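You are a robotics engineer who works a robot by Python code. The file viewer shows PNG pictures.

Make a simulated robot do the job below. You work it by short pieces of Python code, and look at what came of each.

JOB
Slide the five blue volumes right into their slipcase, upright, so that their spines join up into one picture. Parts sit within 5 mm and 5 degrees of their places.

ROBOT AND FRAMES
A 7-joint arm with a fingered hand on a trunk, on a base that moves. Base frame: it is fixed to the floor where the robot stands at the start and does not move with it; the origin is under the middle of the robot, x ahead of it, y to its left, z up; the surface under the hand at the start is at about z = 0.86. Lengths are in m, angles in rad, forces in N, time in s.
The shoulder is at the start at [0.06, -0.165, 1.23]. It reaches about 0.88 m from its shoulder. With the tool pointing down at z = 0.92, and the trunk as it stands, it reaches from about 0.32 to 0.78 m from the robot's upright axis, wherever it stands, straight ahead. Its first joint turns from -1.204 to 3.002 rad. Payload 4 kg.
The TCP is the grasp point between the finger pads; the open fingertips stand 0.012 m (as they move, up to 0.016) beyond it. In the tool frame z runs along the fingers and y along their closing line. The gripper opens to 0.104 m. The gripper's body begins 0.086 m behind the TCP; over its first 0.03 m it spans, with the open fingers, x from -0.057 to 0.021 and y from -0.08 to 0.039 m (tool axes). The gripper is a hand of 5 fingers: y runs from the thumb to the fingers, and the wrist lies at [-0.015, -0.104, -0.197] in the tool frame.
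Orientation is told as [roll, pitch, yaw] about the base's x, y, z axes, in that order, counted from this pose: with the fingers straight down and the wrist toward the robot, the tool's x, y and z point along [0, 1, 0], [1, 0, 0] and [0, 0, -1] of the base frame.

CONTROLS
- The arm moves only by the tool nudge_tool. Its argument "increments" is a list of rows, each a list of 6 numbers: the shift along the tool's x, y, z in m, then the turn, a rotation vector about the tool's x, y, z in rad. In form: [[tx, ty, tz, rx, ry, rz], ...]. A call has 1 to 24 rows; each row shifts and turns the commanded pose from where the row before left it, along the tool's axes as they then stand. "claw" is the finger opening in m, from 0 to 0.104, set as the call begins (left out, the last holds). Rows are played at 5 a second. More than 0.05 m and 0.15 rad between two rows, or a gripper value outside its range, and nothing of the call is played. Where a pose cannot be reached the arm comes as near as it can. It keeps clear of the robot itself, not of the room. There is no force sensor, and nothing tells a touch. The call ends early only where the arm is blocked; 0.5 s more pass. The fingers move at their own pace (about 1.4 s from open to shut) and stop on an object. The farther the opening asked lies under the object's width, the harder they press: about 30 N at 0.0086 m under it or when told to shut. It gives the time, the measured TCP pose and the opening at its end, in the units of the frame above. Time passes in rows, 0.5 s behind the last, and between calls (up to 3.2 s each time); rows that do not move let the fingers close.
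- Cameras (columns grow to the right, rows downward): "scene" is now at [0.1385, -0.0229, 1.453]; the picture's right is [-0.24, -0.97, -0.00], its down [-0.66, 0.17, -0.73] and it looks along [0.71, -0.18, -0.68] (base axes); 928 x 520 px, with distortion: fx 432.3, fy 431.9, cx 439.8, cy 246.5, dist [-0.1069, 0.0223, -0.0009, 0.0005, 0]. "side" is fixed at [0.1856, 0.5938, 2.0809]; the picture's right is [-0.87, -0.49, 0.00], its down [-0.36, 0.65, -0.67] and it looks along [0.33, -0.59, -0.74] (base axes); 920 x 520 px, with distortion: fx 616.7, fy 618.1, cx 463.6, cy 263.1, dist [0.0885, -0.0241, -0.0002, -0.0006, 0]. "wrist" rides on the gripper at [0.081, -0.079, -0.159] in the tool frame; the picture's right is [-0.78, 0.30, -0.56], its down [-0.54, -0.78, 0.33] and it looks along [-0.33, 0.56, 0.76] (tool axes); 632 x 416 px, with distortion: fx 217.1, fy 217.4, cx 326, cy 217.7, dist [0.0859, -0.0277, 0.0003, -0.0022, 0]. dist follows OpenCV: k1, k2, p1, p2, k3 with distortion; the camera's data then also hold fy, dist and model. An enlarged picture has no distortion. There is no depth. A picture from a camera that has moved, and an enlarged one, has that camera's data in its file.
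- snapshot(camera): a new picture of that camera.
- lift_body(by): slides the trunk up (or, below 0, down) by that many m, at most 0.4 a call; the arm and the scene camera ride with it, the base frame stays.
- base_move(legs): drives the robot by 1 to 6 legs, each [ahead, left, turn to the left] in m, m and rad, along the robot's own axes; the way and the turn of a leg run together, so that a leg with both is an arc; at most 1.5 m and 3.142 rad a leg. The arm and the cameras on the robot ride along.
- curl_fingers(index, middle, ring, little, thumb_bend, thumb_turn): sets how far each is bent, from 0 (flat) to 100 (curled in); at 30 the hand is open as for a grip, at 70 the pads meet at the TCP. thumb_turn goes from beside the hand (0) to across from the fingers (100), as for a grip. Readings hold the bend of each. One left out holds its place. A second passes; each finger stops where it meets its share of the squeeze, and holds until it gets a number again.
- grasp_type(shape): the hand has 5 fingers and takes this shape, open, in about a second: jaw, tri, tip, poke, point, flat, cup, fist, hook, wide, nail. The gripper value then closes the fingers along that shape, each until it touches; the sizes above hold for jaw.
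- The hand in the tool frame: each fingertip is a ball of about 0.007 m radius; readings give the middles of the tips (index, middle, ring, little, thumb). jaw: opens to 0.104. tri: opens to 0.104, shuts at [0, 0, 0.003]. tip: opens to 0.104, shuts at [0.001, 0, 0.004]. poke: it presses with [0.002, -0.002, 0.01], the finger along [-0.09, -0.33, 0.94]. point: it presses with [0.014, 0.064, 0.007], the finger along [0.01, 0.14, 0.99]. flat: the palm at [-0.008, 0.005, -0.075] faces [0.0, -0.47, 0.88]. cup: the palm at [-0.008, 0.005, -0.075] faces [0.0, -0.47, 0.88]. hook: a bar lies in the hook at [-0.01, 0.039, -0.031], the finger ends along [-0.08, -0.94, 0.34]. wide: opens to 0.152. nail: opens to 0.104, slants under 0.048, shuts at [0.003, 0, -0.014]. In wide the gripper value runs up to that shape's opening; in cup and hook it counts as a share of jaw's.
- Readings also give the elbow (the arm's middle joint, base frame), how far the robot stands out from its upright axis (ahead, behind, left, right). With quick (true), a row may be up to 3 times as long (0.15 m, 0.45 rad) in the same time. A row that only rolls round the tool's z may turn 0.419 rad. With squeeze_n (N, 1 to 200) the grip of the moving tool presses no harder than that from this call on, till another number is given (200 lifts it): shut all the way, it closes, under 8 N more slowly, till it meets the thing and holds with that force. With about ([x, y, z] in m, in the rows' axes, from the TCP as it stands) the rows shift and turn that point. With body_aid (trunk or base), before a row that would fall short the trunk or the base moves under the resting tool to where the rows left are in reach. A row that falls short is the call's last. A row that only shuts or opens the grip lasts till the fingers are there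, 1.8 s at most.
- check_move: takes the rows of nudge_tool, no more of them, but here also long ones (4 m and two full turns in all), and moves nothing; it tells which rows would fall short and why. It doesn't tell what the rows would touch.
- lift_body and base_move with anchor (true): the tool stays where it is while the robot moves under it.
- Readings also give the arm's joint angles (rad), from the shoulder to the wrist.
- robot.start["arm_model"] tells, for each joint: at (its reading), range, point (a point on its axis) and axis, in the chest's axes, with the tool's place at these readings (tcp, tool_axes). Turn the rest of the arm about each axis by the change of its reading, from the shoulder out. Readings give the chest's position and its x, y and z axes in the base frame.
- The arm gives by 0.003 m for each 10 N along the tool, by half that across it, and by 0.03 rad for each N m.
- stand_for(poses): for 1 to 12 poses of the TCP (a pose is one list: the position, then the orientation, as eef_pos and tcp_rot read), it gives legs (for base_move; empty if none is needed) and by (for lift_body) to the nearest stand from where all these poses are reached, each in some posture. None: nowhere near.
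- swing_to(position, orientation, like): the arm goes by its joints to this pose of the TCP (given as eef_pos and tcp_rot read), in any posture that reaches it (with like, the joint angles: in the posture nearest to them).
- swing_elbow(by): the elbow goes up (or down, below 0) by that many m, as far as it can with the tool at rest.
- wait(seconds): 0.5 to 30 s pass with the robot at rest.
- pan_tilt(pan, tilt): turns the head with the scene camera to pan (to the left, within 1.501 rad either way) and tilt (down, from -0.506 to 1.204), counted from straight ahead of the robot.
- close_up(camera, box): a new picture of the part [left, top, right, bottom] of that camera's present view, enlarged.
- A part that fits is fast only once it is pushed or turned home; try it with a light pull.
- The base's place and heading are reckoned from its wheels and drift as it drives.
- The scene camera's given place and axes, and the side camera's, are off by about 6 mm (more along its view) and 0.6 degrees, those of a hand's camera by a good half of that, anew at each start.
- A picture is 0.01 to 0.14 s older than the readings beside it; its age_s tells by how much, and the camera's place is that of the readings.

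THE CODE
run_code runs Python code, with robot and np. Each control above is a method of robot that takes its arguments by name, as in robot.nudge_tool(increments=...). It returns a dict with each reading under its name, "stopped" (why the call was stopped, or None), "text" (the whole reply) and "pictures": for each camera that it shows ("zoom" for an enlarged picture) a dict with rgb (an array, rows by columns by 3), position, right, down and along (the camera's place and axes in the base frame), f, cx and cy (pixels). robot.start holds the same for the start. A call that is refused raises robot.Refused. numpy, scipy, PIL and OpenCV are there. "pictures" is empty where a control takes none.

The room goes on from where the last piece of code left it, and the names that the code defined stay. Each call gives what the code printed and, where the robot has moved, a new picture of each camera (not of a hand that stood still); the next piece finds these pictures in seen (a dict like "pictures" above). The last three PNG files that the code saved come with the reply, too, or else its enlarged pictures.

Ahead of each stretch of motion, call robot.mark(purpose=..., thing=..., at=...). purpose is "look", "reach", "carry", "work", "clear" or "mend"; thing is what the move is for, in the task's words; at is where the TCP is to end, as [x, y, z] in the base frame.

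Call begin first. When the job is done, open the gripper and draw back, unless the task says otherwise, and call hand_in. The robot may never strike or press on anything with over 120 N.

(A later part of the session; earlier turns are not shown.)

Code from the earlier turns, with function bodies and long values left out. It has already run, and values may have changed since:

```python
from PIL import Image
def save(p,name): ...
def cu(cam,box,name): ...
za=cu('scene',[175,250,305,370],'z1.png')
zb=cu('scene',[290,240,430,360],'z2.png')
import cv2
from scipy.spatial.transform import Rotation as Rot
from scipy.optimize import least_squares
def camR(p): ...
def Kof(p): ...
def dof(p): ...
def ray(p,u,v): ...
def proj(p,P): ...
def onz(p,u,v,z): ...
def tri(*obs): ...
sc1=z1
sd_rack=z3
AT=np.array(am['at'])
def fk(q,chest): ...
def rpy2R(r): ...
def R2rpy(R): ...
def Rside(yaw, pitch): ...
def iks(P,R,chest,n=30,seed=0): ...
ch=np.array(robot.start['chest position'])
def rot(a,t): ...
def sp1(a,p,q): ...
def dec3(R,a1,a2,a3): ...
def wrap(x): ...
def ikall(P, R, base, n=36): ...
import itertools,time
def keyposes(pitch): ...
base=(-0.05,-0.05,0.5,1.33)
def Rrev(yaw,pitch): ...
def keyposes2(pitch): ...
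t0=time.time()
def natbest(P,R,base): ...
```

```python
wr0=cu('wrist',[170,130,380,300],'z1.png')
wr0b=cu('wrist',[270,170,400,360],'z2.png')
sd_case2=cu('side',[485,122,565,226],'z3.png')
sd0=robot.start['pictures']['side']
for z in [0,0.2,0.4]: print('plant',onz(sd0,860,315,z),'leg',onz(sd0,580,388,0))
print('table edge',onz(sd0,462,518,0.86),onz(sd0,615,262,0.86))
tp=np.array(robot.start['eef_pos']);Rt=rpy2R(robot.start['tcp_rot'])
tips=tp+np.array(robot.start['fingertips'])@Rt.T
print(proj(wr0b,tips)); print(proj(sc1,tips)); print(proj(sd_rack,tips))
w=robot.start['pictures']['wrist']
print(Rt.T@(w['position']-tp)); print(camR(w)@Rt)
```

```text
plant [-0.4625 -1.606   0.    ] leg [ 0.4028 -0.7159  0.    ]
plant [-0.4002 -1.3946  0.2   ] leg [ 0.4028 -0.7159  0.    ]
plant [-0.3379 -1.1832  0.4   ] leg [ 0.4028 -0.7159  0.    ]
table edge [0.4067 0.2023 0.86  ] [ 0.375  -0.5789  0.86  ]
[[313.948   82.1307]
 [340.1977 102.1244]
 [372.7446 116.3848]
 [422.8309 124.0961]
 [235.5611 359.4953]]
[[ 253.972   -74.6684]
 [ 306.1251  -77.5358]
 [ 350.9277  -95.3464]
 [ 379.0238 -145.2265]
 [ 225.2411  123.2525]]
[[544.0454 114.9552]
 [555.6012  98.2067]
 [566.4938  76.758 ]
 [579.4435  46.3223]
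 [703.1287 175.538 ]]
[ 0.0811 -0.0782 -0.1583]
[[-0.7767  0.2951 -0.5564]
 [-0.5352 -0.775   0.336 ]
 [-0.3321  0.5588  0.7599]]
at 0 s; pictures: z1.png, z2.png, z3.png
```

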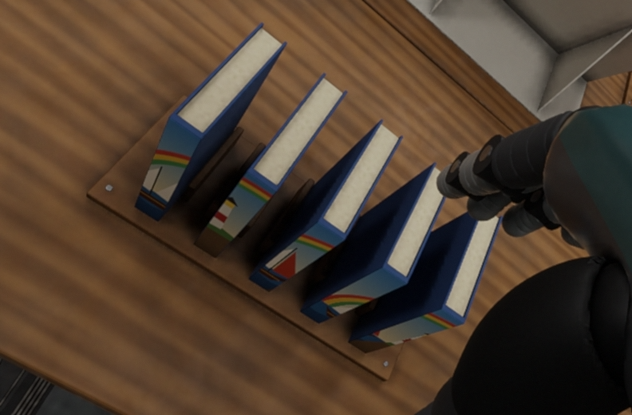

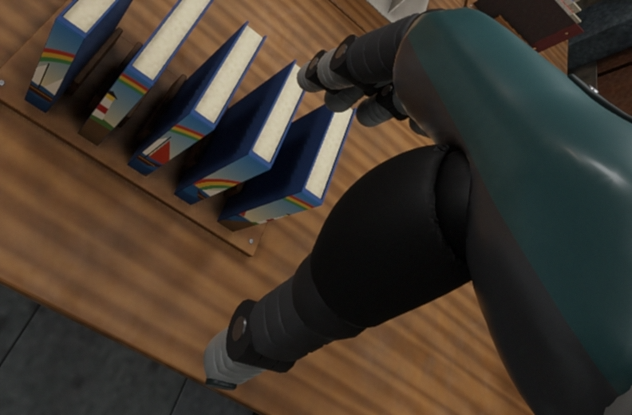

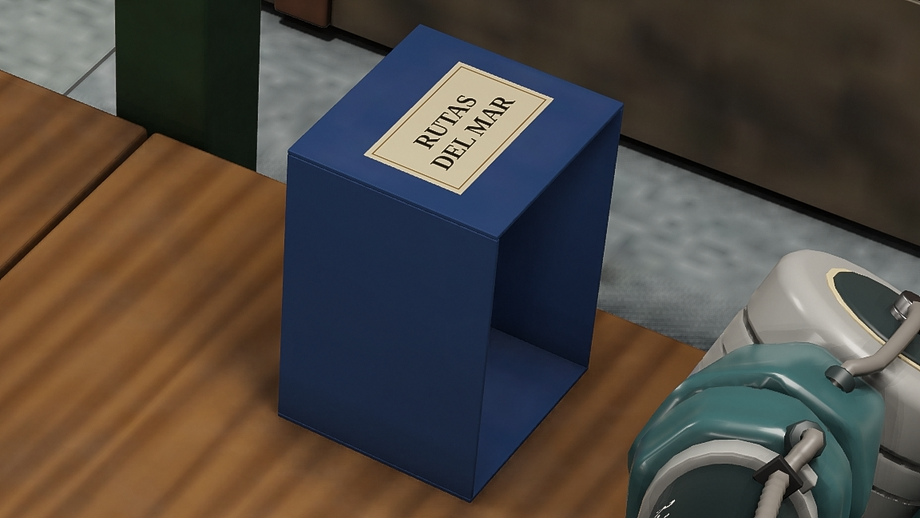

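```python
from scipy.ndimage import map_coordinates, gaussian_filter
def rv(v): return Rot.from_rotvec(v).as_matrix()
def Rz(a): return rot(np.array([0,0,1.]),a)
def campose(p,X):
    R=camR(p);c=np.array(p['position'],float)
    for k in p.get('corr',[]):
        d=X[k]; c=c+R.T@d[:3]; R=rv(d[3:])@R
    return R,c
def pj(p,X,P):
    R,c=campose(p,X);Q=(np.atleast_2d(P)-c)@R.T
    return np.c_[p['f']*Q[:,0]/Q[:,2]+p['cx'],p['f']*Q[:,1]/Q[:,2]+p['cy']],Q[:,2]
def rayX(p,X,u,v):
    R,c=campose(p,X);d=R.T@[(u-p['cx'])/p['f'],(v-p['cy'])/p['f'],1];return c,d/np.linalg.norm(d)
# a box: (R, origin, lo, hi)
EDG=[(ax,i,j) for ax in range(3) for i in (0,1) for j in (0,1)]
def fr(ax,i,j,t):
    F=np.zeros((len(t),3));o=[k for k in range(3) if k!=ax];F[:,ax]=t;F[:,o[0]]=i;F[:,o[1]]=j;return F
def bpt(b,F): return (b[2]+F*(b[3]-b[2]))@b[0].T+b[1]
def hidden(c,P,boxes,eps=0.0003):
    h=np.zeros(len(P),bool)
    for b in boxes:
        o=b[0].T@(c-b[1]);d=(P-c)@b[0];d[np.abs(d)<1e-12]=1e-12
        t1=(b[2]+eps-o)/d;t2=(b[3]-eps-o)/d
        tn=np.minimum(t1,t2).max(1);tf=np.maximum(t1,t2).min(1)
        h|=(tn<tf)&(tn<1)&(tf>0)
    return h
def prep(p):
    if 'g' not in p: p['g']=gaussian_filter(np.sqrt(p['rgb'].astype(np.float32)+4)*16,(0.8,0.8,0))
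    return p['g']
def inmask(p,uv):
    H,W=p['rgb'].shape[:2];ok=(uv[:,0]>4)&(uv[:,0]<W-5)&(uv[:,1]>4)&(uv[:,1]<H-5)
    for poly in p.get('masks',[]):
        pl=np.array(poly,np.float32)
        ok&=np.array([cv2.pointPolygonTest(pl,(float(a),float(b)),False)<0 for a,b in uv])
    return ok
def measure(p,X,model,r,thr=1.2,step=12):
    B,edges=model(X,p);R,c=campose(p,X);g=prep(p);out=[]
    for key,(ax,i,j),(t0,t1) in edges:
        e,zz=pj(p,X,bpt(B[key],fr(ax,i,j,np.array([t0,t1]))))
        if zz.min()<0.02: continue
        L=np.linalg.norm(e[1]-e[0]);n=int(np.clip(L/step,3,60));t=t0+(t1-t0)*(np.arange(n)+.5)/n
        F=fr(ax,i,j,t);P=bpt(B[key],F);uv,_=pj(p,X,P)
        ok=~hidden(c,P,[b for k,b in B.items() if not k.startswith('_')])&inmask(p,uv)
        if ok.sum()<2: continue
        F=F[ok];uv=uv[ok];d=(e[1]-e[0])/L;nn=np.array([-d[1],d[0]])
        s=np.arange(-r-1,r+1.01,0.5);a=np.arange(-4,4.1,1)
        G=uv[:,None,None,:]+s[None,:,None,None]*nn+a[None,None,:,None]*d
        V=np.stack([map_coordinates(g[...,k],[G[...,1],G[...,0]],order=1,mode='nearest').mean(2) for k in range(3)],-1)
        D=np.linalg.norm(V[:,2:]-V[:,:-2],axis=2);ss=s[1:-1]
        Dw=D*np.exp(-0.5*(ss/(r*0.9))**2);k=Dw[:,1:-1].argmax(1)+1;ii=np.arange(len(k))
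        y0,y1,y2=D[ii,k-1],D[ii,k],D[ii,k+1];good=(y1>thr)&(y1>=y0)&(y1>=y2)
        off=ss[k]+0.5*np.clip(0.5*(y0-y2)/(y0-2*y1+y2-1e-9),-1,1)
        if good.sum()>=2: out.append((p,key,F[good],(uv+off[:,None]*nn)[good],nn,(ax,i,j)))
    return out
def solve(X,pri,model,M,pts=(),sig=1.5,extra=None):
    keys=list(pri);sl={};n=0
    for k in keys: sl[k]=slice(n,n+len(X[k]));n+=len(X[k])
    def un(x):
        Y=dict(X)
        for k in keys: Y[k]=x[sl[k]]
        return Y
    def f(x,raw=False):
        Y=un(x);rs=[];cache={}
        for p,key,F,m,nn,_ in M:
            if id(p) not in cache: cache[id(p)]=(model(Y,p)[0],campose(p,Y))
            B,(R,c)=cache[id(p)];Q=(bpt(B[key],F)-c)@R.T
            rs.append((np.c_[p['f']*Q[:,0]/Q[:,2]+p['cx'],p['f']*Q[:,1]/Q[:,2]+p['cy']]-m)@nn)
        if raw: return rs
        e=np.concatenate(rs) if rs else np.zeros(0)
        e=np.sign(e)*np.sqrt(np.log1p((e/1.0)**2))/sig
        o=[e]
        for p,fn,uv,s in pts: o.append((pj(p,Y,fn(Y))[0][0]-uv)/s)
        for k in keys: o.append((Y[k]-pri[k][0])/pri[k][1])
        if extra: o.append(extra(Y))
        return np.concatenate(o)
    s=least_squares(f,np.concatenate([X[k] for k in keys]),x_scale=np.concatenate([np.broadcast_to(pri[k][1],len(X[k])) for k in keys]),max_nfev=25)
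    sd=np.sqrt(np.diag(np.linalg.inv(s.jac.T@s.jac)))
    return un(s.x),{k:sd[sl[k]] for k in keys},f(s.x,True)
def fit(X,pri,model,pics,rs=(6,3,2),pts=(),extra=None,show=True):
    for r in rs:
        M=sum([measure(p,X,model,r) for p in pics],[])
        X,sd,res=solve(X,pri,model,M,pts,extra=extra)
    e=np.concatenate(res)
    if show:
        print('n',len(e),'median px',np.median(abs(e)).round(2))
        for k in pri: print(' ',k,X[k],'+-',sd[k])
    return X,M,res
def overlay(p,X,model,name,M=None,gamma=0.7,up=1.5):
    im=((p['rgb']/255.)**gamma*255).astype(np.uint8);im=cv2.resize(im,None,fx=up,fy=up,interpolation=cv2.INTER_CUBIC)
    B,edges=model(X,p);R,c=campose(p,X)
    for key,(ax,i,j),(t0,t1) in edges:
        P=bpt(B[key],fr(ax,i,j,np.linspace(t0,t1,30)));uv,z=pj(p,X,P)
        ok=~hidden(c,P,[b for k,b in B.items() if not k.startswith('_')])&(z>0.02)&inmask(p,uv)
        for a in (uv[ok]+0.5)*up-0.5: cv2.circle(im,(int(a[0]*16),int(a[1]*16)),14,(255,0,255),-1,cv2.LINE_AA,4)
    Image.fromarray(im).save(name)
# books in the rack: pose = x,y of spine-bottom middle, yaw, roll ; dims = depth, thick, height
def bookbox(X,k):
    b=X[k];D,T,H=X['dim']
    return (Rz(b[3])@rv([b[4],b[5],0]),b[:3],np.array([0,-T/2,0]),np.array([D,T/2,H]))
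def bookedges(k,low=0.32):
    E=[(k,(0,0,1),(.05,.95)),(k,(0,1,1),(.05,.95)),(k,(1,0,1),(.15,.85)),(k,(1,0,0),(.15,.85)),(k,(2,0,0),(.03,.97)),(k,(2,0,1),(.03,.97)),(k,(2,1,0),(low,.97)),(k,(2,1,1),(low,.97))]
    return E
def rackmodel(X,p):
    ks=p.get('books','ABCDE')
    return {k:bookbox(X,k) for k in ks},sum([bookedges(k) for k in ks],[])
sc1['corr']=['cs'];sd_rack['corr']=['cd'];wr0['corr']=['cw'];wr0b['corr']=['cw'];za['corr']=['cs'];zb['corr']=['cs'];sd_case2['corr']=['cd']
sc1['masks']=[[(130,0),(250,0),(265,150),(215,168),(180,110)]]
sd_rack['masks']=[[(540,20),(620,0),(600,90),(560,125),(540,110)]]
wr0['masks']=[[(432,160),(632,80),(632,260),(500,240),(432,200)],[(450,330),(560,250),(632,250),(632,416),(440,416)]]
X={'dim':np.array([.122,.024,.18]),'cs':np.zeros(6),'cd':np.zeros(6),'cw':np.zeros(6)}
for i,k in enumerate('ABCDE'): X[k]=np.array([0.567-0.005*i,0.194-0.0625*i,0.885,-0.075,0,0])
S6=lambda a,b:np.array([a]*3+[b]*3)
pri={'dim':(X['dim'],0.01),'cs':(np.zeros(6),np.array([.005,.005,.008,.008,.008,.008])),'cd':(np.zeros(6),np.array([.005,.005,.008,.008,.008,.008])),'cw':(np.zeros(6),S6(.003,.005))}
for k in 'ABCDE': pri[k]=(X[k].copy(),np.array([.03,.03,.03,.05,.001,.001]))
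def corner(k,F): return lambda Y: bpt(bookbox(Y,k),np.array([F],float))
pts=[]
for k,F,a,b,c in [('A',(0,1,1),(160,242),(391,350),(170,115)),('A',(0,0,1),(209,235),(411,330),(200,137)),('E',(0,1,1),(640,179),(579,122),(443,308)),('E',(0,0,1),(684,174),(593,103),(466,322)),
   ('E',(1,1,1),(626,54),(461,60),None),('A',(1,1,1),None,(268,276),(261,23)),('A',(0,1,0),(276,433),(413,456),(135,208)),('A',(0,0,0),(316,427),(430,437),(158,221)),('E',(0,1,0),(666,373),(580,236),(349,341)),
   ('B',(0,1,1),(286,226),(443,288),(247,172)),('C',(0,1,1),(408,209),(491,229),(319,221)),('D',(0,1,1),(526,195),(536,174),(384,266)),('C',(1,1,1),(424,75),(370,163),(381,120))]:
    for p,uv in ((sc1,a),(sd_rack,b),(wr0,c)):
        if uv: pts.append((p,corner(k,F),np.array(uv,float),2.))
tippts=[(wr0b,lambda Y:tips[0],np.array([309.,80]),3.),(wr0b,lambda Y:tips[4],np.array([225.,364]),5.),(sc1,lambda Y:tips[4],np.array([228.,136]),5.),(sd_rack,lambda Y:tips[0],np.array([557.,108]),3.),(sd_rack,lambda Y:tips[4],np.array([716.,172]),3.)]
def samez(Y): return np.array([(Y[k][2]-Y['A'][2])/0.0002 for k in 'BCDE'])
X,sd,_=solve(X,pri,rackmodel,[],pts+tippts,extra=samez)
X,M,res=fit(X,pri,rackmodel,[sc1,sd_rack,wr0,za,zb],rs=(4,2.5,2),pts=tippts,extra=samez)
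overlay(sc1,X,rackmodel,'z1.png');overlay(sd_rack,X,rackmodel,'z2.png');overlay(wr0,X,rackmodel,'z3.png',up=2)
```

```text
n 1002 median px 0.15
  dim [0.1244 0.0249 0.1838] +- [0.0009 0.0002 0.0014]
  cs [-0.0024 -0.0016 -0.0007 -0.0069 -0.0043  0.002 ] +- [0.0018 0.0013 0.0022 0.002  0.0028 0.0025]
  cd [-0.0021  0.0035  0.0006  0.0003  0.0072  0.0046] +- [0.0028 0.003  0.0061 0.0025 0.0027 0.003 ]
  cw [ 0.0018  0.0005  0.0023  0.0004 -0.0058  0.002 ] +- [0.001  0.0011 0.0016 0.0028 0.0027 0.003 ]
  A [ 0.576   0.1983  0.8759 -0.0598 -0.     -0.    ] +- [0.0017 0.0012 0.0035 0.0039 0.0009 0.0009]
  B [ 0.5721  0.1347  0.8759 -0.0604  0.0004  0.0002] +- [0.0016 0.001  0.0035 0.0037 0.0008 0.0009]
  C [ 0.5684  0.071   0.8759 -0.061   0.0003  0.0001] +- [0.0016 0.001  0.0035 0.0037 0.0008 0.0009]
  D [ 0.5645  0.0074  0.8759 -0.0623  0.0001 -0.0001] +- [0.0016 0.0012 0.0036 0.0038 0.0008 0.0009]
  E [ 0.5607 -0.0565  0.8759 -0.0643 -0.0002  0.    ] +- [0.0016 0.0015 0.0036 0.0053 0.0009 0.0009]
at 0 s; pictures: z1.png, z2.png, z3.png
```

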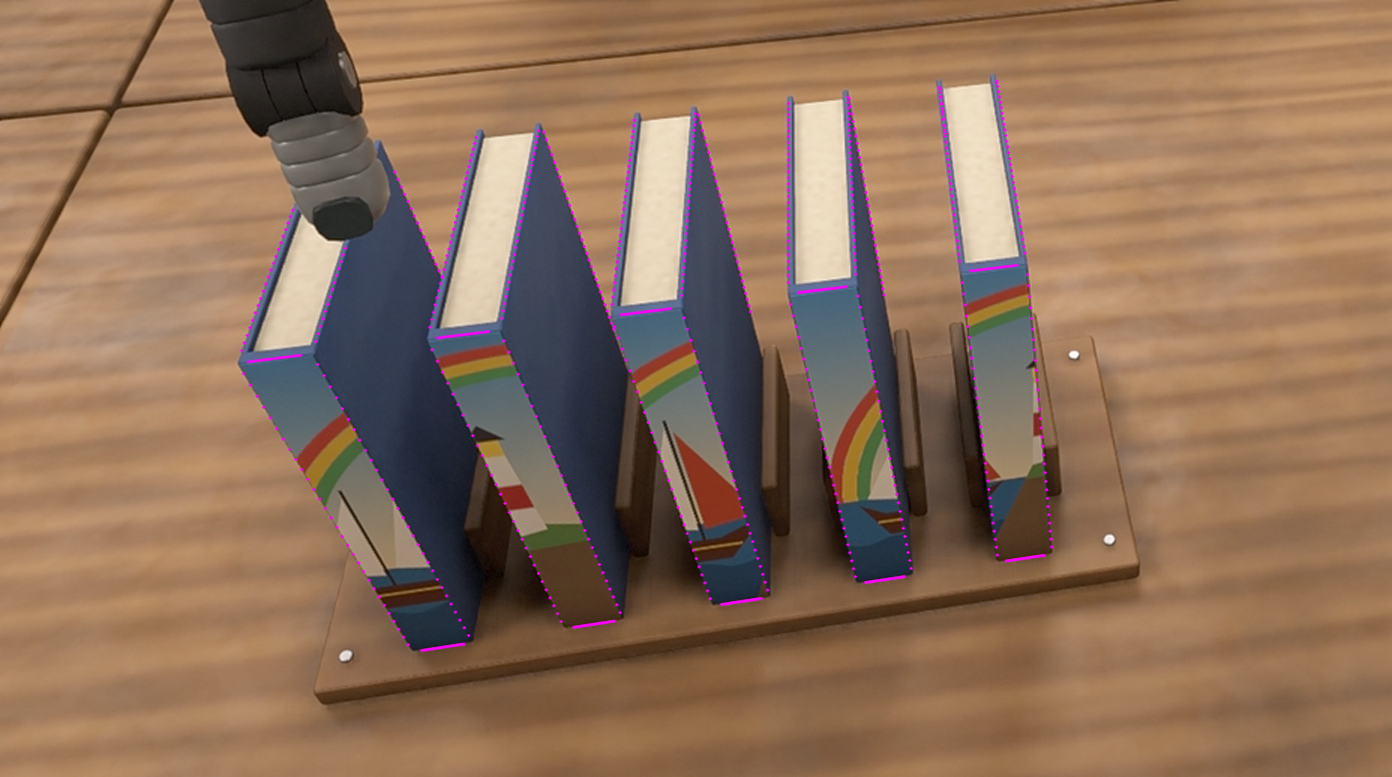

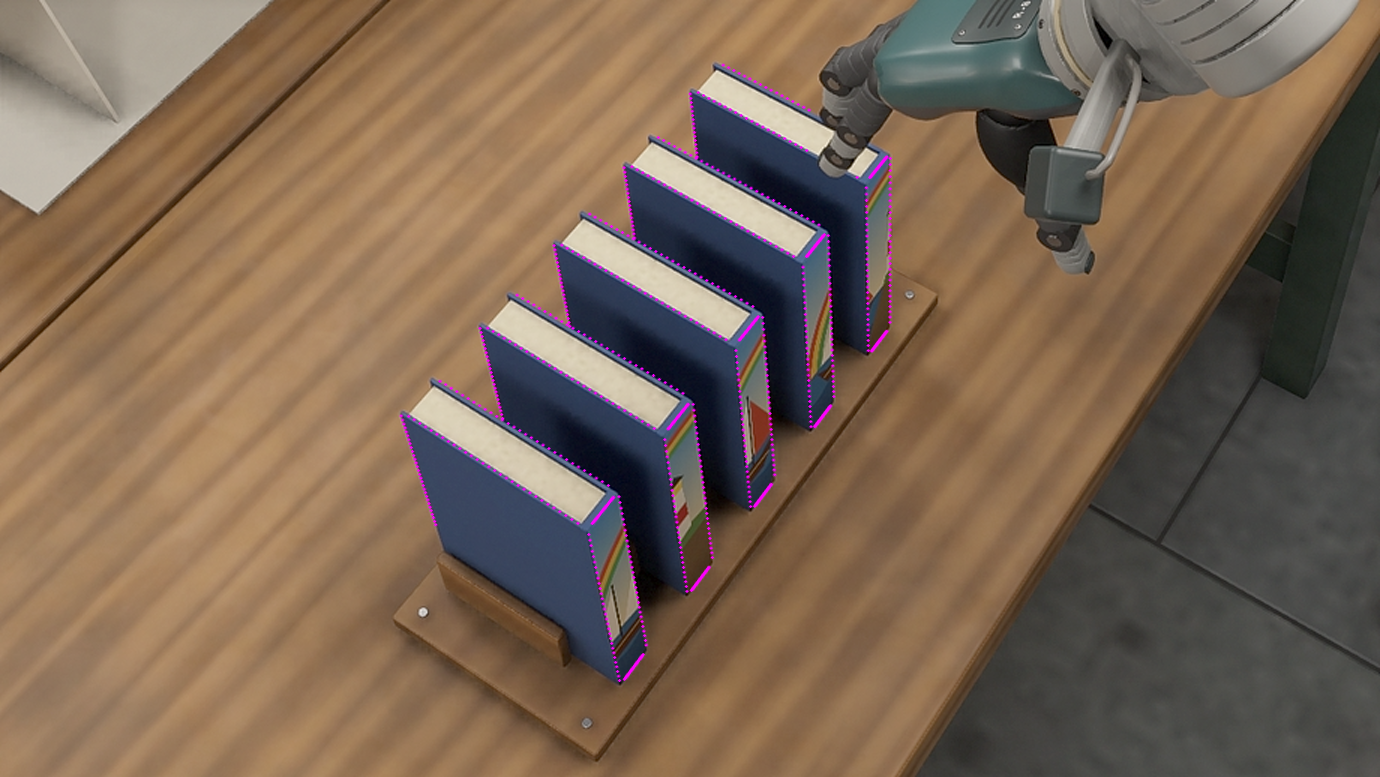

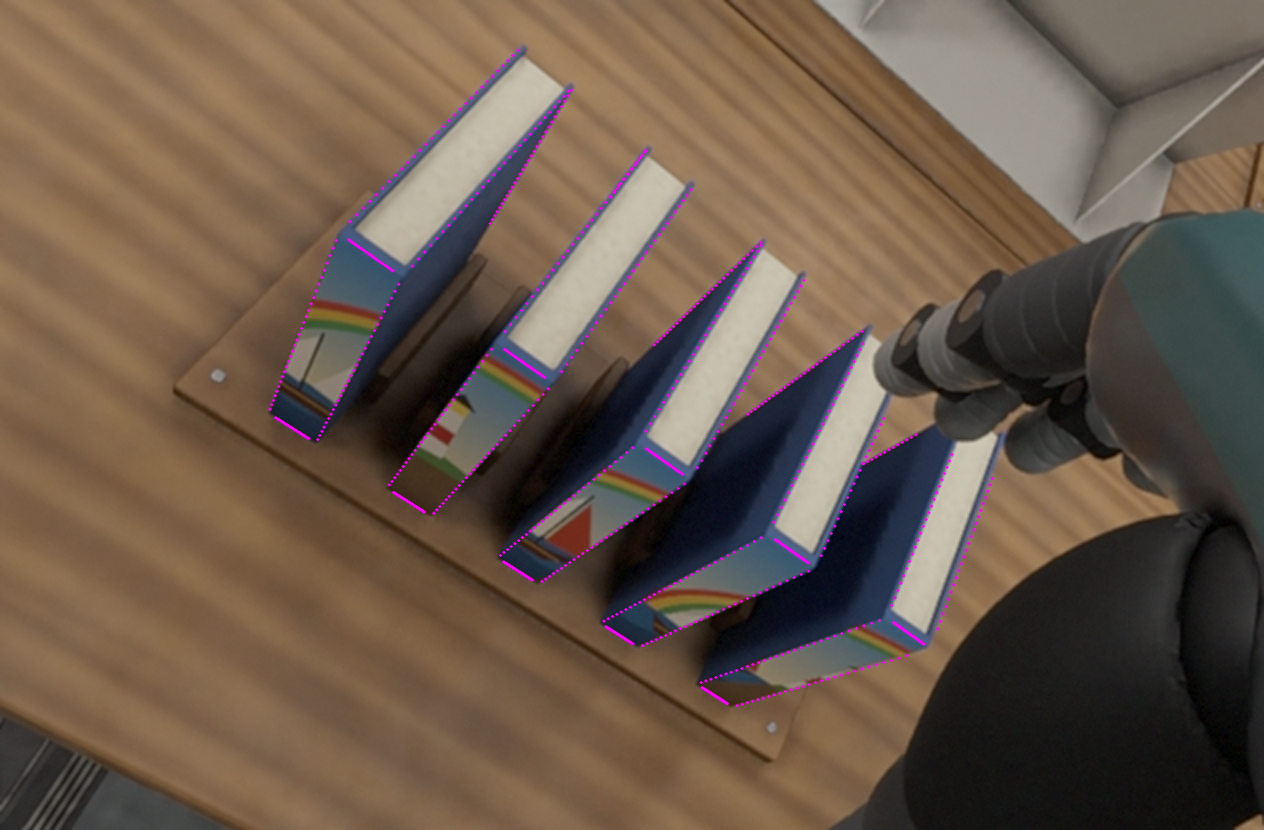

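```python
def rectify(p,X,O,U,V,w,h,s=4000):
    a,b=np.meshgrid(np.arange(int(w*s))/s,np.arange(int(h*s))/s)
    uv,_=pj(p,X,(O+a[...,None]*U+b[...,None]*V).reshape(-1,3));uv=uv.reshape(a.shape+(2,)).astype(np.float32)
    return cv2.remap(p['rgb'],uv[...,0],uv[...,1],cv2.INTER_CUBIC)
strips=[]
for k in 'DACEB':
    b=bookbox(X,k);p=za if k in 'AB' else zb
    strips.append(rectify(p,X,bpt(b,np.array([[0,1,1.]]))[0],-b[0][:,1],-b[0][:,2],X['dim'][1],X['dim'][2]))
Image.fromarray(np.hstack(strips)).save('z1.png')
# rack plate thickness
o,d=rayX(sc1,X,759,376);P=o+d*(X['A'][2]-o[2])/d[2];print('plate corner',P,[ (dz,pj(sc1,X,P-[0,0,dz])[0][0].round(1)) for dz in (0,.008,.010,.012)])
# case: pose x,y,z of the front-bottom-middle, yaw ; cdim = depth,width,height (outer), wall
def caseboxes(X,key='K'):
    k=X[key];D,W,H,t=X['cdim'];R=Rz(k[3])@rv([k[4],k[5],0]);o=k[:3];A=np.array
    return {'_out':(R,o,A([0,-W/2,0]),A([D,W/2,H])),'_in':(R,o,A([0,-W/2+t,t]),A([D-t,W/2-t,H-t])),
     'wl':(R,o,A([0,W/2-t,0]),A([D,W/2,H])),'wr':(R,o,A([0,-W/2,0]),A([D,-W/2+t,H])),'wb':(R,o,A([D-t,-W/2,0]),A([D,W/2,H])),
     'wt':(R,o,A([0,-W/2,H-t]),A([D,W/2,H])),'wf':(R,o,A([0,-W/2,0]),A([D,W/2,t]))}
def casemodel(X,p): return caseboxes(X),[('_out',e,(.05,.95)) for e in EDG]
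X['K']=np.array([0.64,-0.67,0.865,-0.09,0,0]);X['cdim']=np.array([.129,.135,.192,.002])
def cc(F): return lambda Y: bpt(caseboxes(Y)['_out'],np.array([F],float))
pts=[(sd_case2,cc(F),np.array(uv,float),1.) for F,uv in [((1,1,0),(278,415)),((0,1,0),(472,502)),((0,0,0),(588,369)),((0,0,1),(623,104)),((0,1,1),(498,238)),((1,1,1),(288,151)),((1,0,1),(420,24))]]
pri={'K':(X['K'].copy(),np.array([.05,.05,.0001,.2,.005,.005])),'cdim':(X['cdim'].copy(),np.array([.02,.02,.02,1e-5]))}
X,_,_=solve(X,pri,casemodel,[],pts)
X,M,res=fit(X,pri,casemodel,[sd_case2],rs=(2.5,2))
overlay(sd_case2,X,casemodel,'z2.png')
```

```text
plate corner [ 0.5444 -0.1065  0.8759] [(0, array([759., 376.])), (0.008, array([759.2, 382.9])), (0.01, array([759.2, 384.6])), (0.012, array([759.2, 386.2]))]
n 120 median px 0.19
  K [ 0.6473 -0.6527  0.865  -0.0759 -0.0031 -0.0024] +- [0.0002 0.0005 0.0001 0.0026 0.0033 0.0021]
  cdim [0.1294 0.1368 0.1916 0.002 ] +- [0.0003 0.0006 0.0006 0.    ]
at 0 s; pictures: z1.png, z2.png
```

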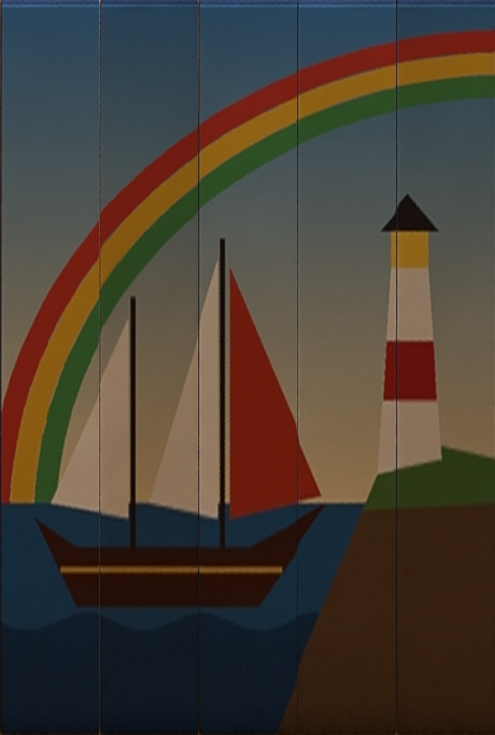

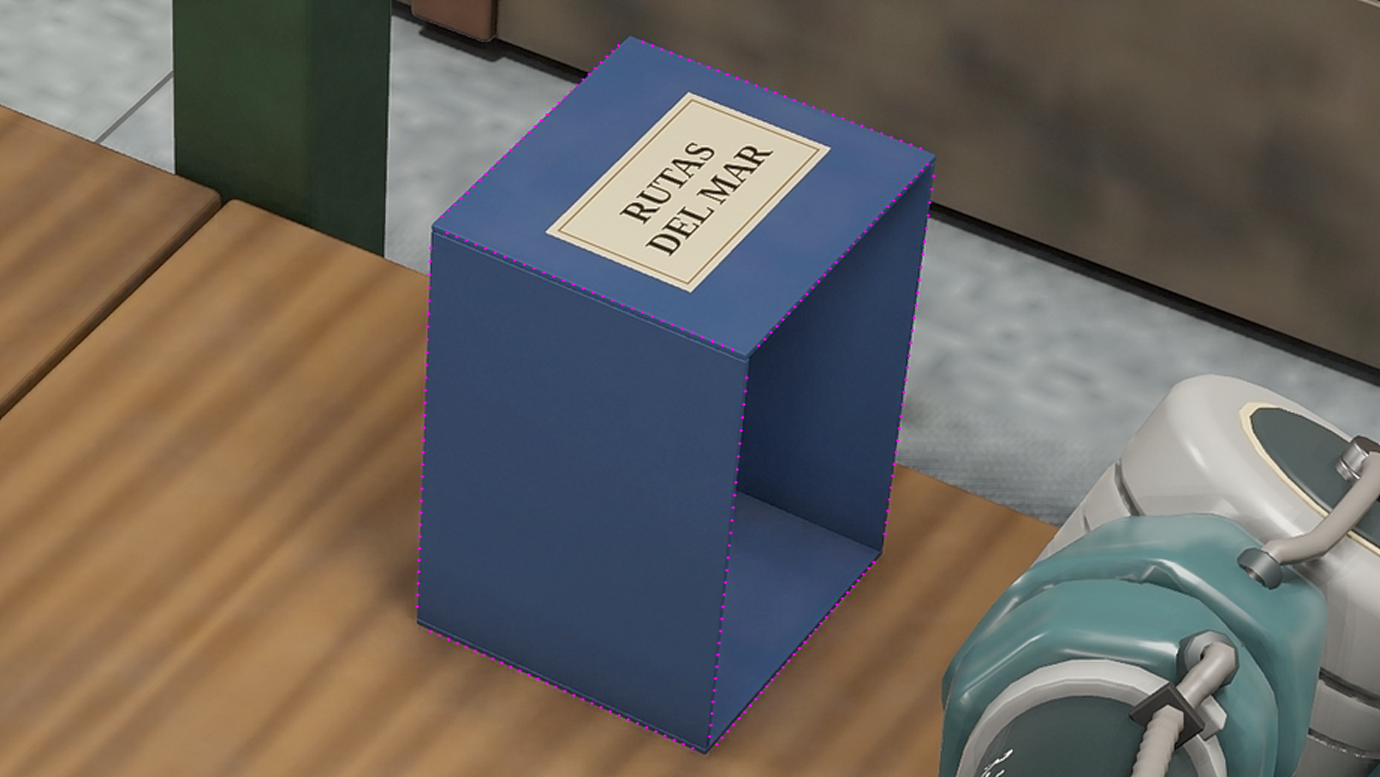

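```python
PITCH=0.45
Rg=Rside(-0.061,PITCH)
P1=np.array([0.48,-0.22,1.0])
S=[s for s in ikall(P1,Rg,(-0.0026,0.001,0,1.32),n=36) if s[1][5]<0 and s[0]>0.1]
for m,q,e in S: print(round(m,2),q.round(2),e.round(2))
qg=natbest(P1,Rg,(-0.0026,0.001,0,1.32))[1]
ch2=ch+[0,0,0.09]
for t in np.linspace(0,1,11):
    p,R,J=fk(AT+(qg-AT)*t,ch2); print(round(t,1),p.round(3),'elbow',J[3].round(2),'wrist',J[5].round(2))
print(R2rpy(Rg))
print(robot.stand_for(poses=[list(P1)+list(R2rpy(Rg)),[0.6,-0.22,0.99]+list(R2rpy(Rg))])['text'])
```

```text
0.13 [ 0.24  0.72 -0.94  2.14 -0.61 -1.82  2.87] [ 0.13 -0.38  1.06]
0.26 [ 0.09  0.62 -0.76  2.14 -0.72 -1.72  2.74] [ 0.1  -0.35  1.04]
0.37 [-0.02  0.51 -0.61  2.14 -0.8  -1.62  2.63] [ 0.07 -0.32  1.02]
0.37 [-0.1   0.38 -0.48  2.14 -0.88 -1.5   2.53] [ 0.05 -0.28  1.  ]
0.37 [-0.17  0.24 -0.37  2.14 -0.94 -1.37  2.43] [ 0.02 -0.24  0.99]
0.37 [-0.21  0.1  -0.27  2.14 -0.99 -1.24  2.34] [ 0.01 -0.19  0.98]
0.36 [-0.25 -0.04 -0.18  2.14 -1.04 -1.11  2.25] [-0.   -0.15  0.99]
0.21 [-0.26 -0.19 -0.09  2.14 -1.07 -0.97  2.16] [-0.01 -0.1   0.99]
0.0 [0.442 0.08  1.363] elbow [ 0.38 -0.22  1.43] wrist [0.34 0.07 1.56]
0.1 [0.482 0.09  1.33 ] elbow [ 0.39 -0.23  1.36] wrist [0.37 0.05 1.52]
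0.2 [0.519 0.091 1.295] elbow [ 0.39 -0.23  1.3 ] wrist [0.39 0.04 1.47]
0.3 [0.552 0.08  1.258] elbow [ 0.38 -0.24  1.24] wrist [0.41 0.02 1.42]
0.4 [0.577 0.059 1.217] elbow [ 0.36 -0.25  1.18] wrist [0.42 0.   1.37]
0.5 [0.594 0.025 1.174] elbow [ 0.32 -0.25  1.12] wrist [ 0.42 -0.01  1.31]
0.6 [ 0.598 -0.018  1.128] elbow [ 0.28 -0.26  1.08] wrist [ 0.42 -0.03  1.26]
0.7 [ 0.588 -0.068  1.085] elbow [ 0.23 -0.26  1.04] wrist [ 0.4  -0.05  1.21]
0.8 [ 0.564 -0.121  1.047] elbow [ 0.17 -0.27  1.02] wrist [ 0.38 -0.07  1.16]
0.9 [ 0.527 -0.173  1.018] elbow [ 0.11 -0.28  1.  ] wrist [ 0.34 -0.09  1.11]
1.0 [ 0.481 -0.221  1.001] elbow [ 0.05 -0.28  1.  ] wrist [ 0.3  -0.11  1.07]
[ 1.1208  0.     -1.6318]
legs: []
by: 0.0
at 0 s; pictures: scene, wrist, side
```

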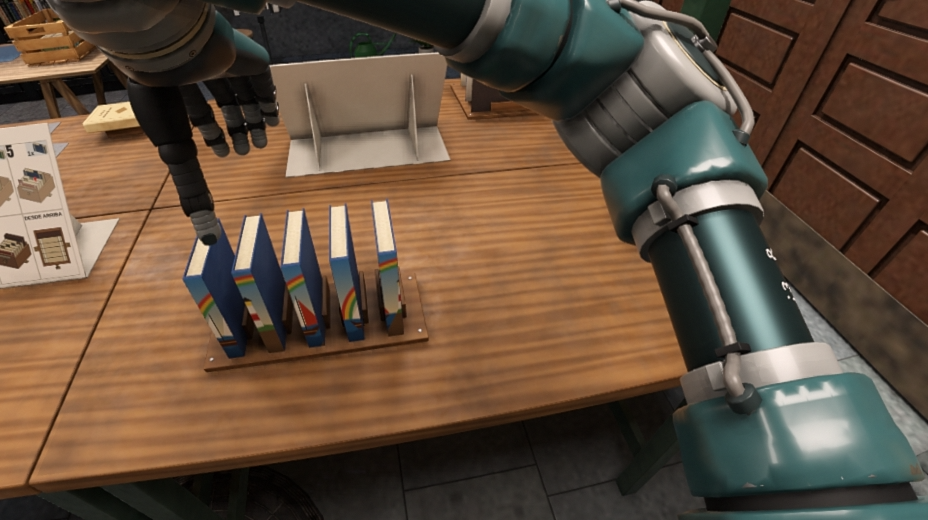

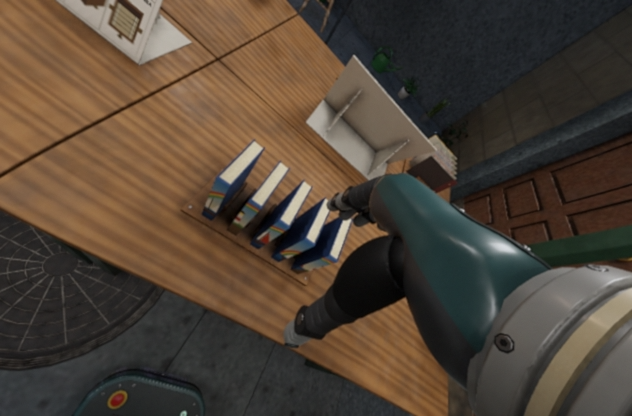

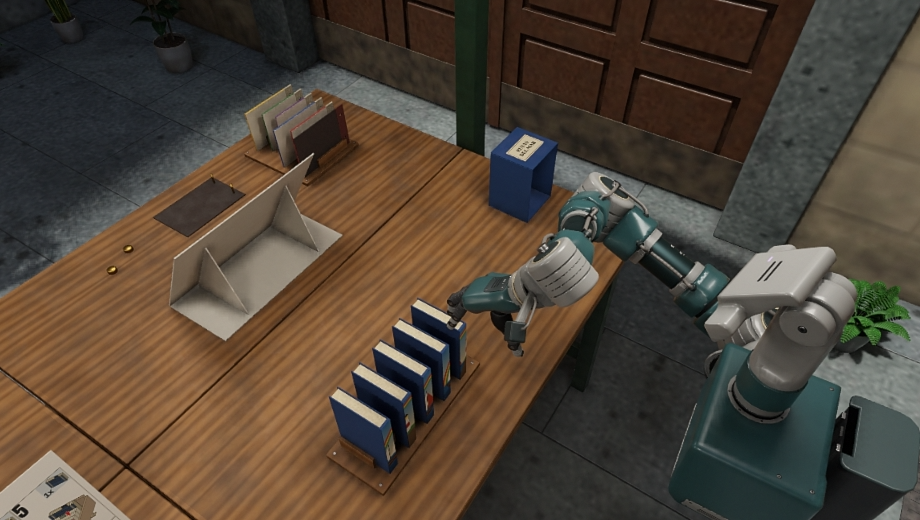

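```python
LOG=[]
def st(r,short=False):
    global cur
    cur=r;LOG.append({k:v for k,v in r.items() if k!='pictures'})
    print('t',r['t'],'stopped',r['stopped'],'pos',r['eef_pos'],'rot',r['tcp_rot'],'gap',r['finger_gap'])
    if not short: print('   q',r['joint angles'],'elbow',r['elbow'],'base',r['robot x, y, heading'],'chest z',r['chest position'][2])
    return r
P2=np.array([0.45,0.014,1.08])
robot.mark(purpose='reach',thing='first blue volume',at=list(P2))
st(robot.base_move(legs=[[-0.04,0.24,0]]))
st(robot.lift_body(by=0.09))
b=cur['robot x, y, heading']
qg=natbest(P2,Rg,(b[0],b[1],b[2],cur['chest position'][2]))
S=[s for s in ikall(P2,Rg,(b[0],b[1],b[2],cur['chest position'][2]),n=72) if s[1][5]<0 and s[0]>0.1 and s[1][0]<0.8]
qg=min(S,key=lambda s:abs(s[1][1]-0.35))[1];print(qg)
for t in np.linspace(0.5,1,6):
    p,R,J=fk(AT+(qg-AT)*t,np.array(cur['chest position'])); print(round(t,1),p.round(3))
st(robot.swing_to(position=list(P2),orientation=list(R2rpy(Rg)),like=list(qg)))
st(robot.pan_tilt(pan=-0.6,tilt=0.75))
```

```text
t 2.3 stopped None pos [0.4066, 0.3128, 1.2714] rot [0.001, 0.002, -0.002] gap 0.1038
   q [1.861, 0.222, -1.105, 1.84, 1.307, -2.014, 1.475] elbow [0.341, 0.0114, 1.3332] base [-0.0388, 0.2354, -0.004] chest z 1.2297
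t 4.0 stopped None pos [0.4067, 0.3117, 1.3597] rot [0.001, 0.002, -0.002] gap 0.1038
   q [1.854, 0.223, -1.107, 1.845, 1.302, -2.014, 1.478] elbow [0.3401, 0.0094, 1.4224] base [-0.0388, 0.2357, -0.004] chest z 1.3217
[ 0.0089  0.3342 -0.4307  2.2952 -0.8173 -1.6237  2.2797]
0.5 [0.534 0.271 1.217]
0.6 [0.541 0.231 1.184]
0.7 [0.538 0.182 1.15 ]
0.8 [0.521 0.127 1.119]
0.9 [0.491 0.07  1.095]
1.0 [0.449 0.015 1.08 ]
t 7.9 stopped None pos [0.4508, 0.0127, 1.0802] rot [1.122, 0.001, -1.633] gap 0.1034
   q [0.476, 0.775, -1.004, 2.297, -0.449, -2.014, 2.779] elbow [0.1474, -0.1582, 1.1018] base [-0.0388, 0.2357, -0.004] chest z 1.3203
t 9.2 stopped None pos [0.4508, 0.0125, 1.0802] rot [1.122, 0.001, -1.633] gap 0.1034
   q [0.476, 0.775, -1.004, 2.297, -0.449, -2.014, 2.779] elbow [0.1474, -0.1582, 1.1018] base [-0.0388, 0.2357, -0.004] chest z 1.3203
at 9 s; pictures: scene, wrist, side
```

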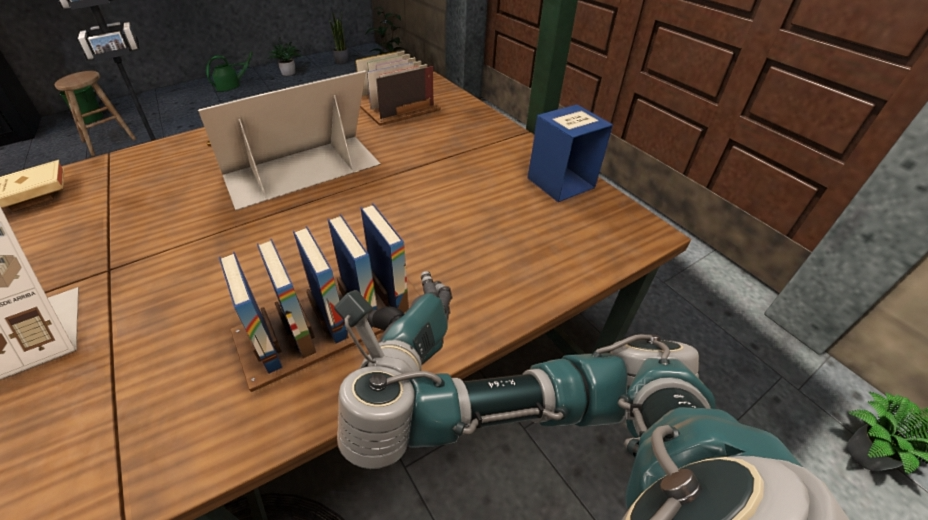

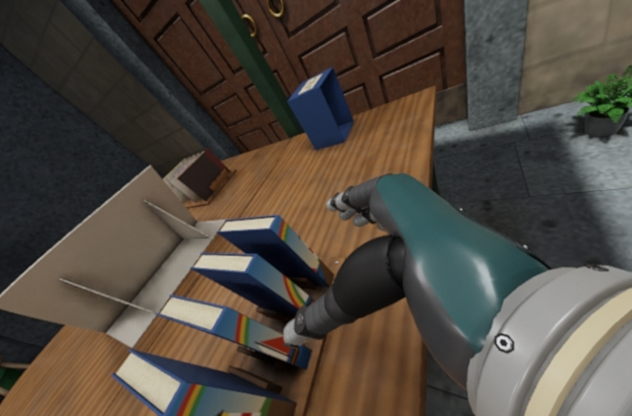

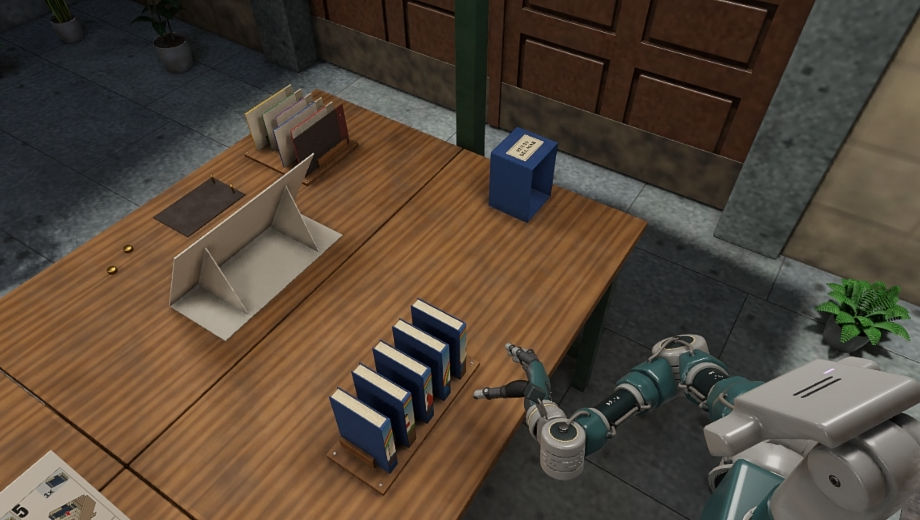

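```python
def campose(p,X):
    R=camR(p);c=np.array(p['position'],float)
    for k in p.get('corr',[]):
        d=X[k]; c=c+R.T@d[:3]; R=rv(d[3:])@R
    if 'stand' in p:
        d=X[p['stand']];c=Rz(d[2])@c+[d[0],d[1],0];R=R@Rz(d[2]).T
    return R,c
def grab(cam,box,corr,stand=None,**kw):
    z=robot.close_up(camera=cam,box=[int(v) for v in box])['pictures']['zoom'];z['corr']=corr
    if stand: z['stand']=stand
    z['reading']={k:v for k,v in cur.items() if k!='pictures'};z.update(kw);return z
X['s1']=np.zeros(3);X['n1']=np.zeros(6);X['n1s']=np.zeros(6);X['n0']=np.zeros(6)
w1a=grab('wrist',[110,200,350,416],['cw','n1'],'s1')
w1c=grab('wrist',[270,60,375,155],['cw','n1'],'s1')
s1a=grab('scene',[210,195,450,395],['cs','n1s'],'s1')
s1c=grab('scene',[515,98,625,208],['cs','n1s'],'s1')
def allmodel(X,p):
    B,E=({},[])
    if p.get('what','r')=='r': return rackmodel(X,p)
    return casemodel(X,p)
w1c['what']='c';s1c['what']='c';sd_case2['what']='c'
overlay(w1a,X,allmodel,'z1.png',up=2);overlay(s1a,X,allmodel,'z2.png');overlay(s1c,X,allmodel,'z3.png')
```

```text
at 9 s; pictures: z1.png, z2.png, z3.png
```

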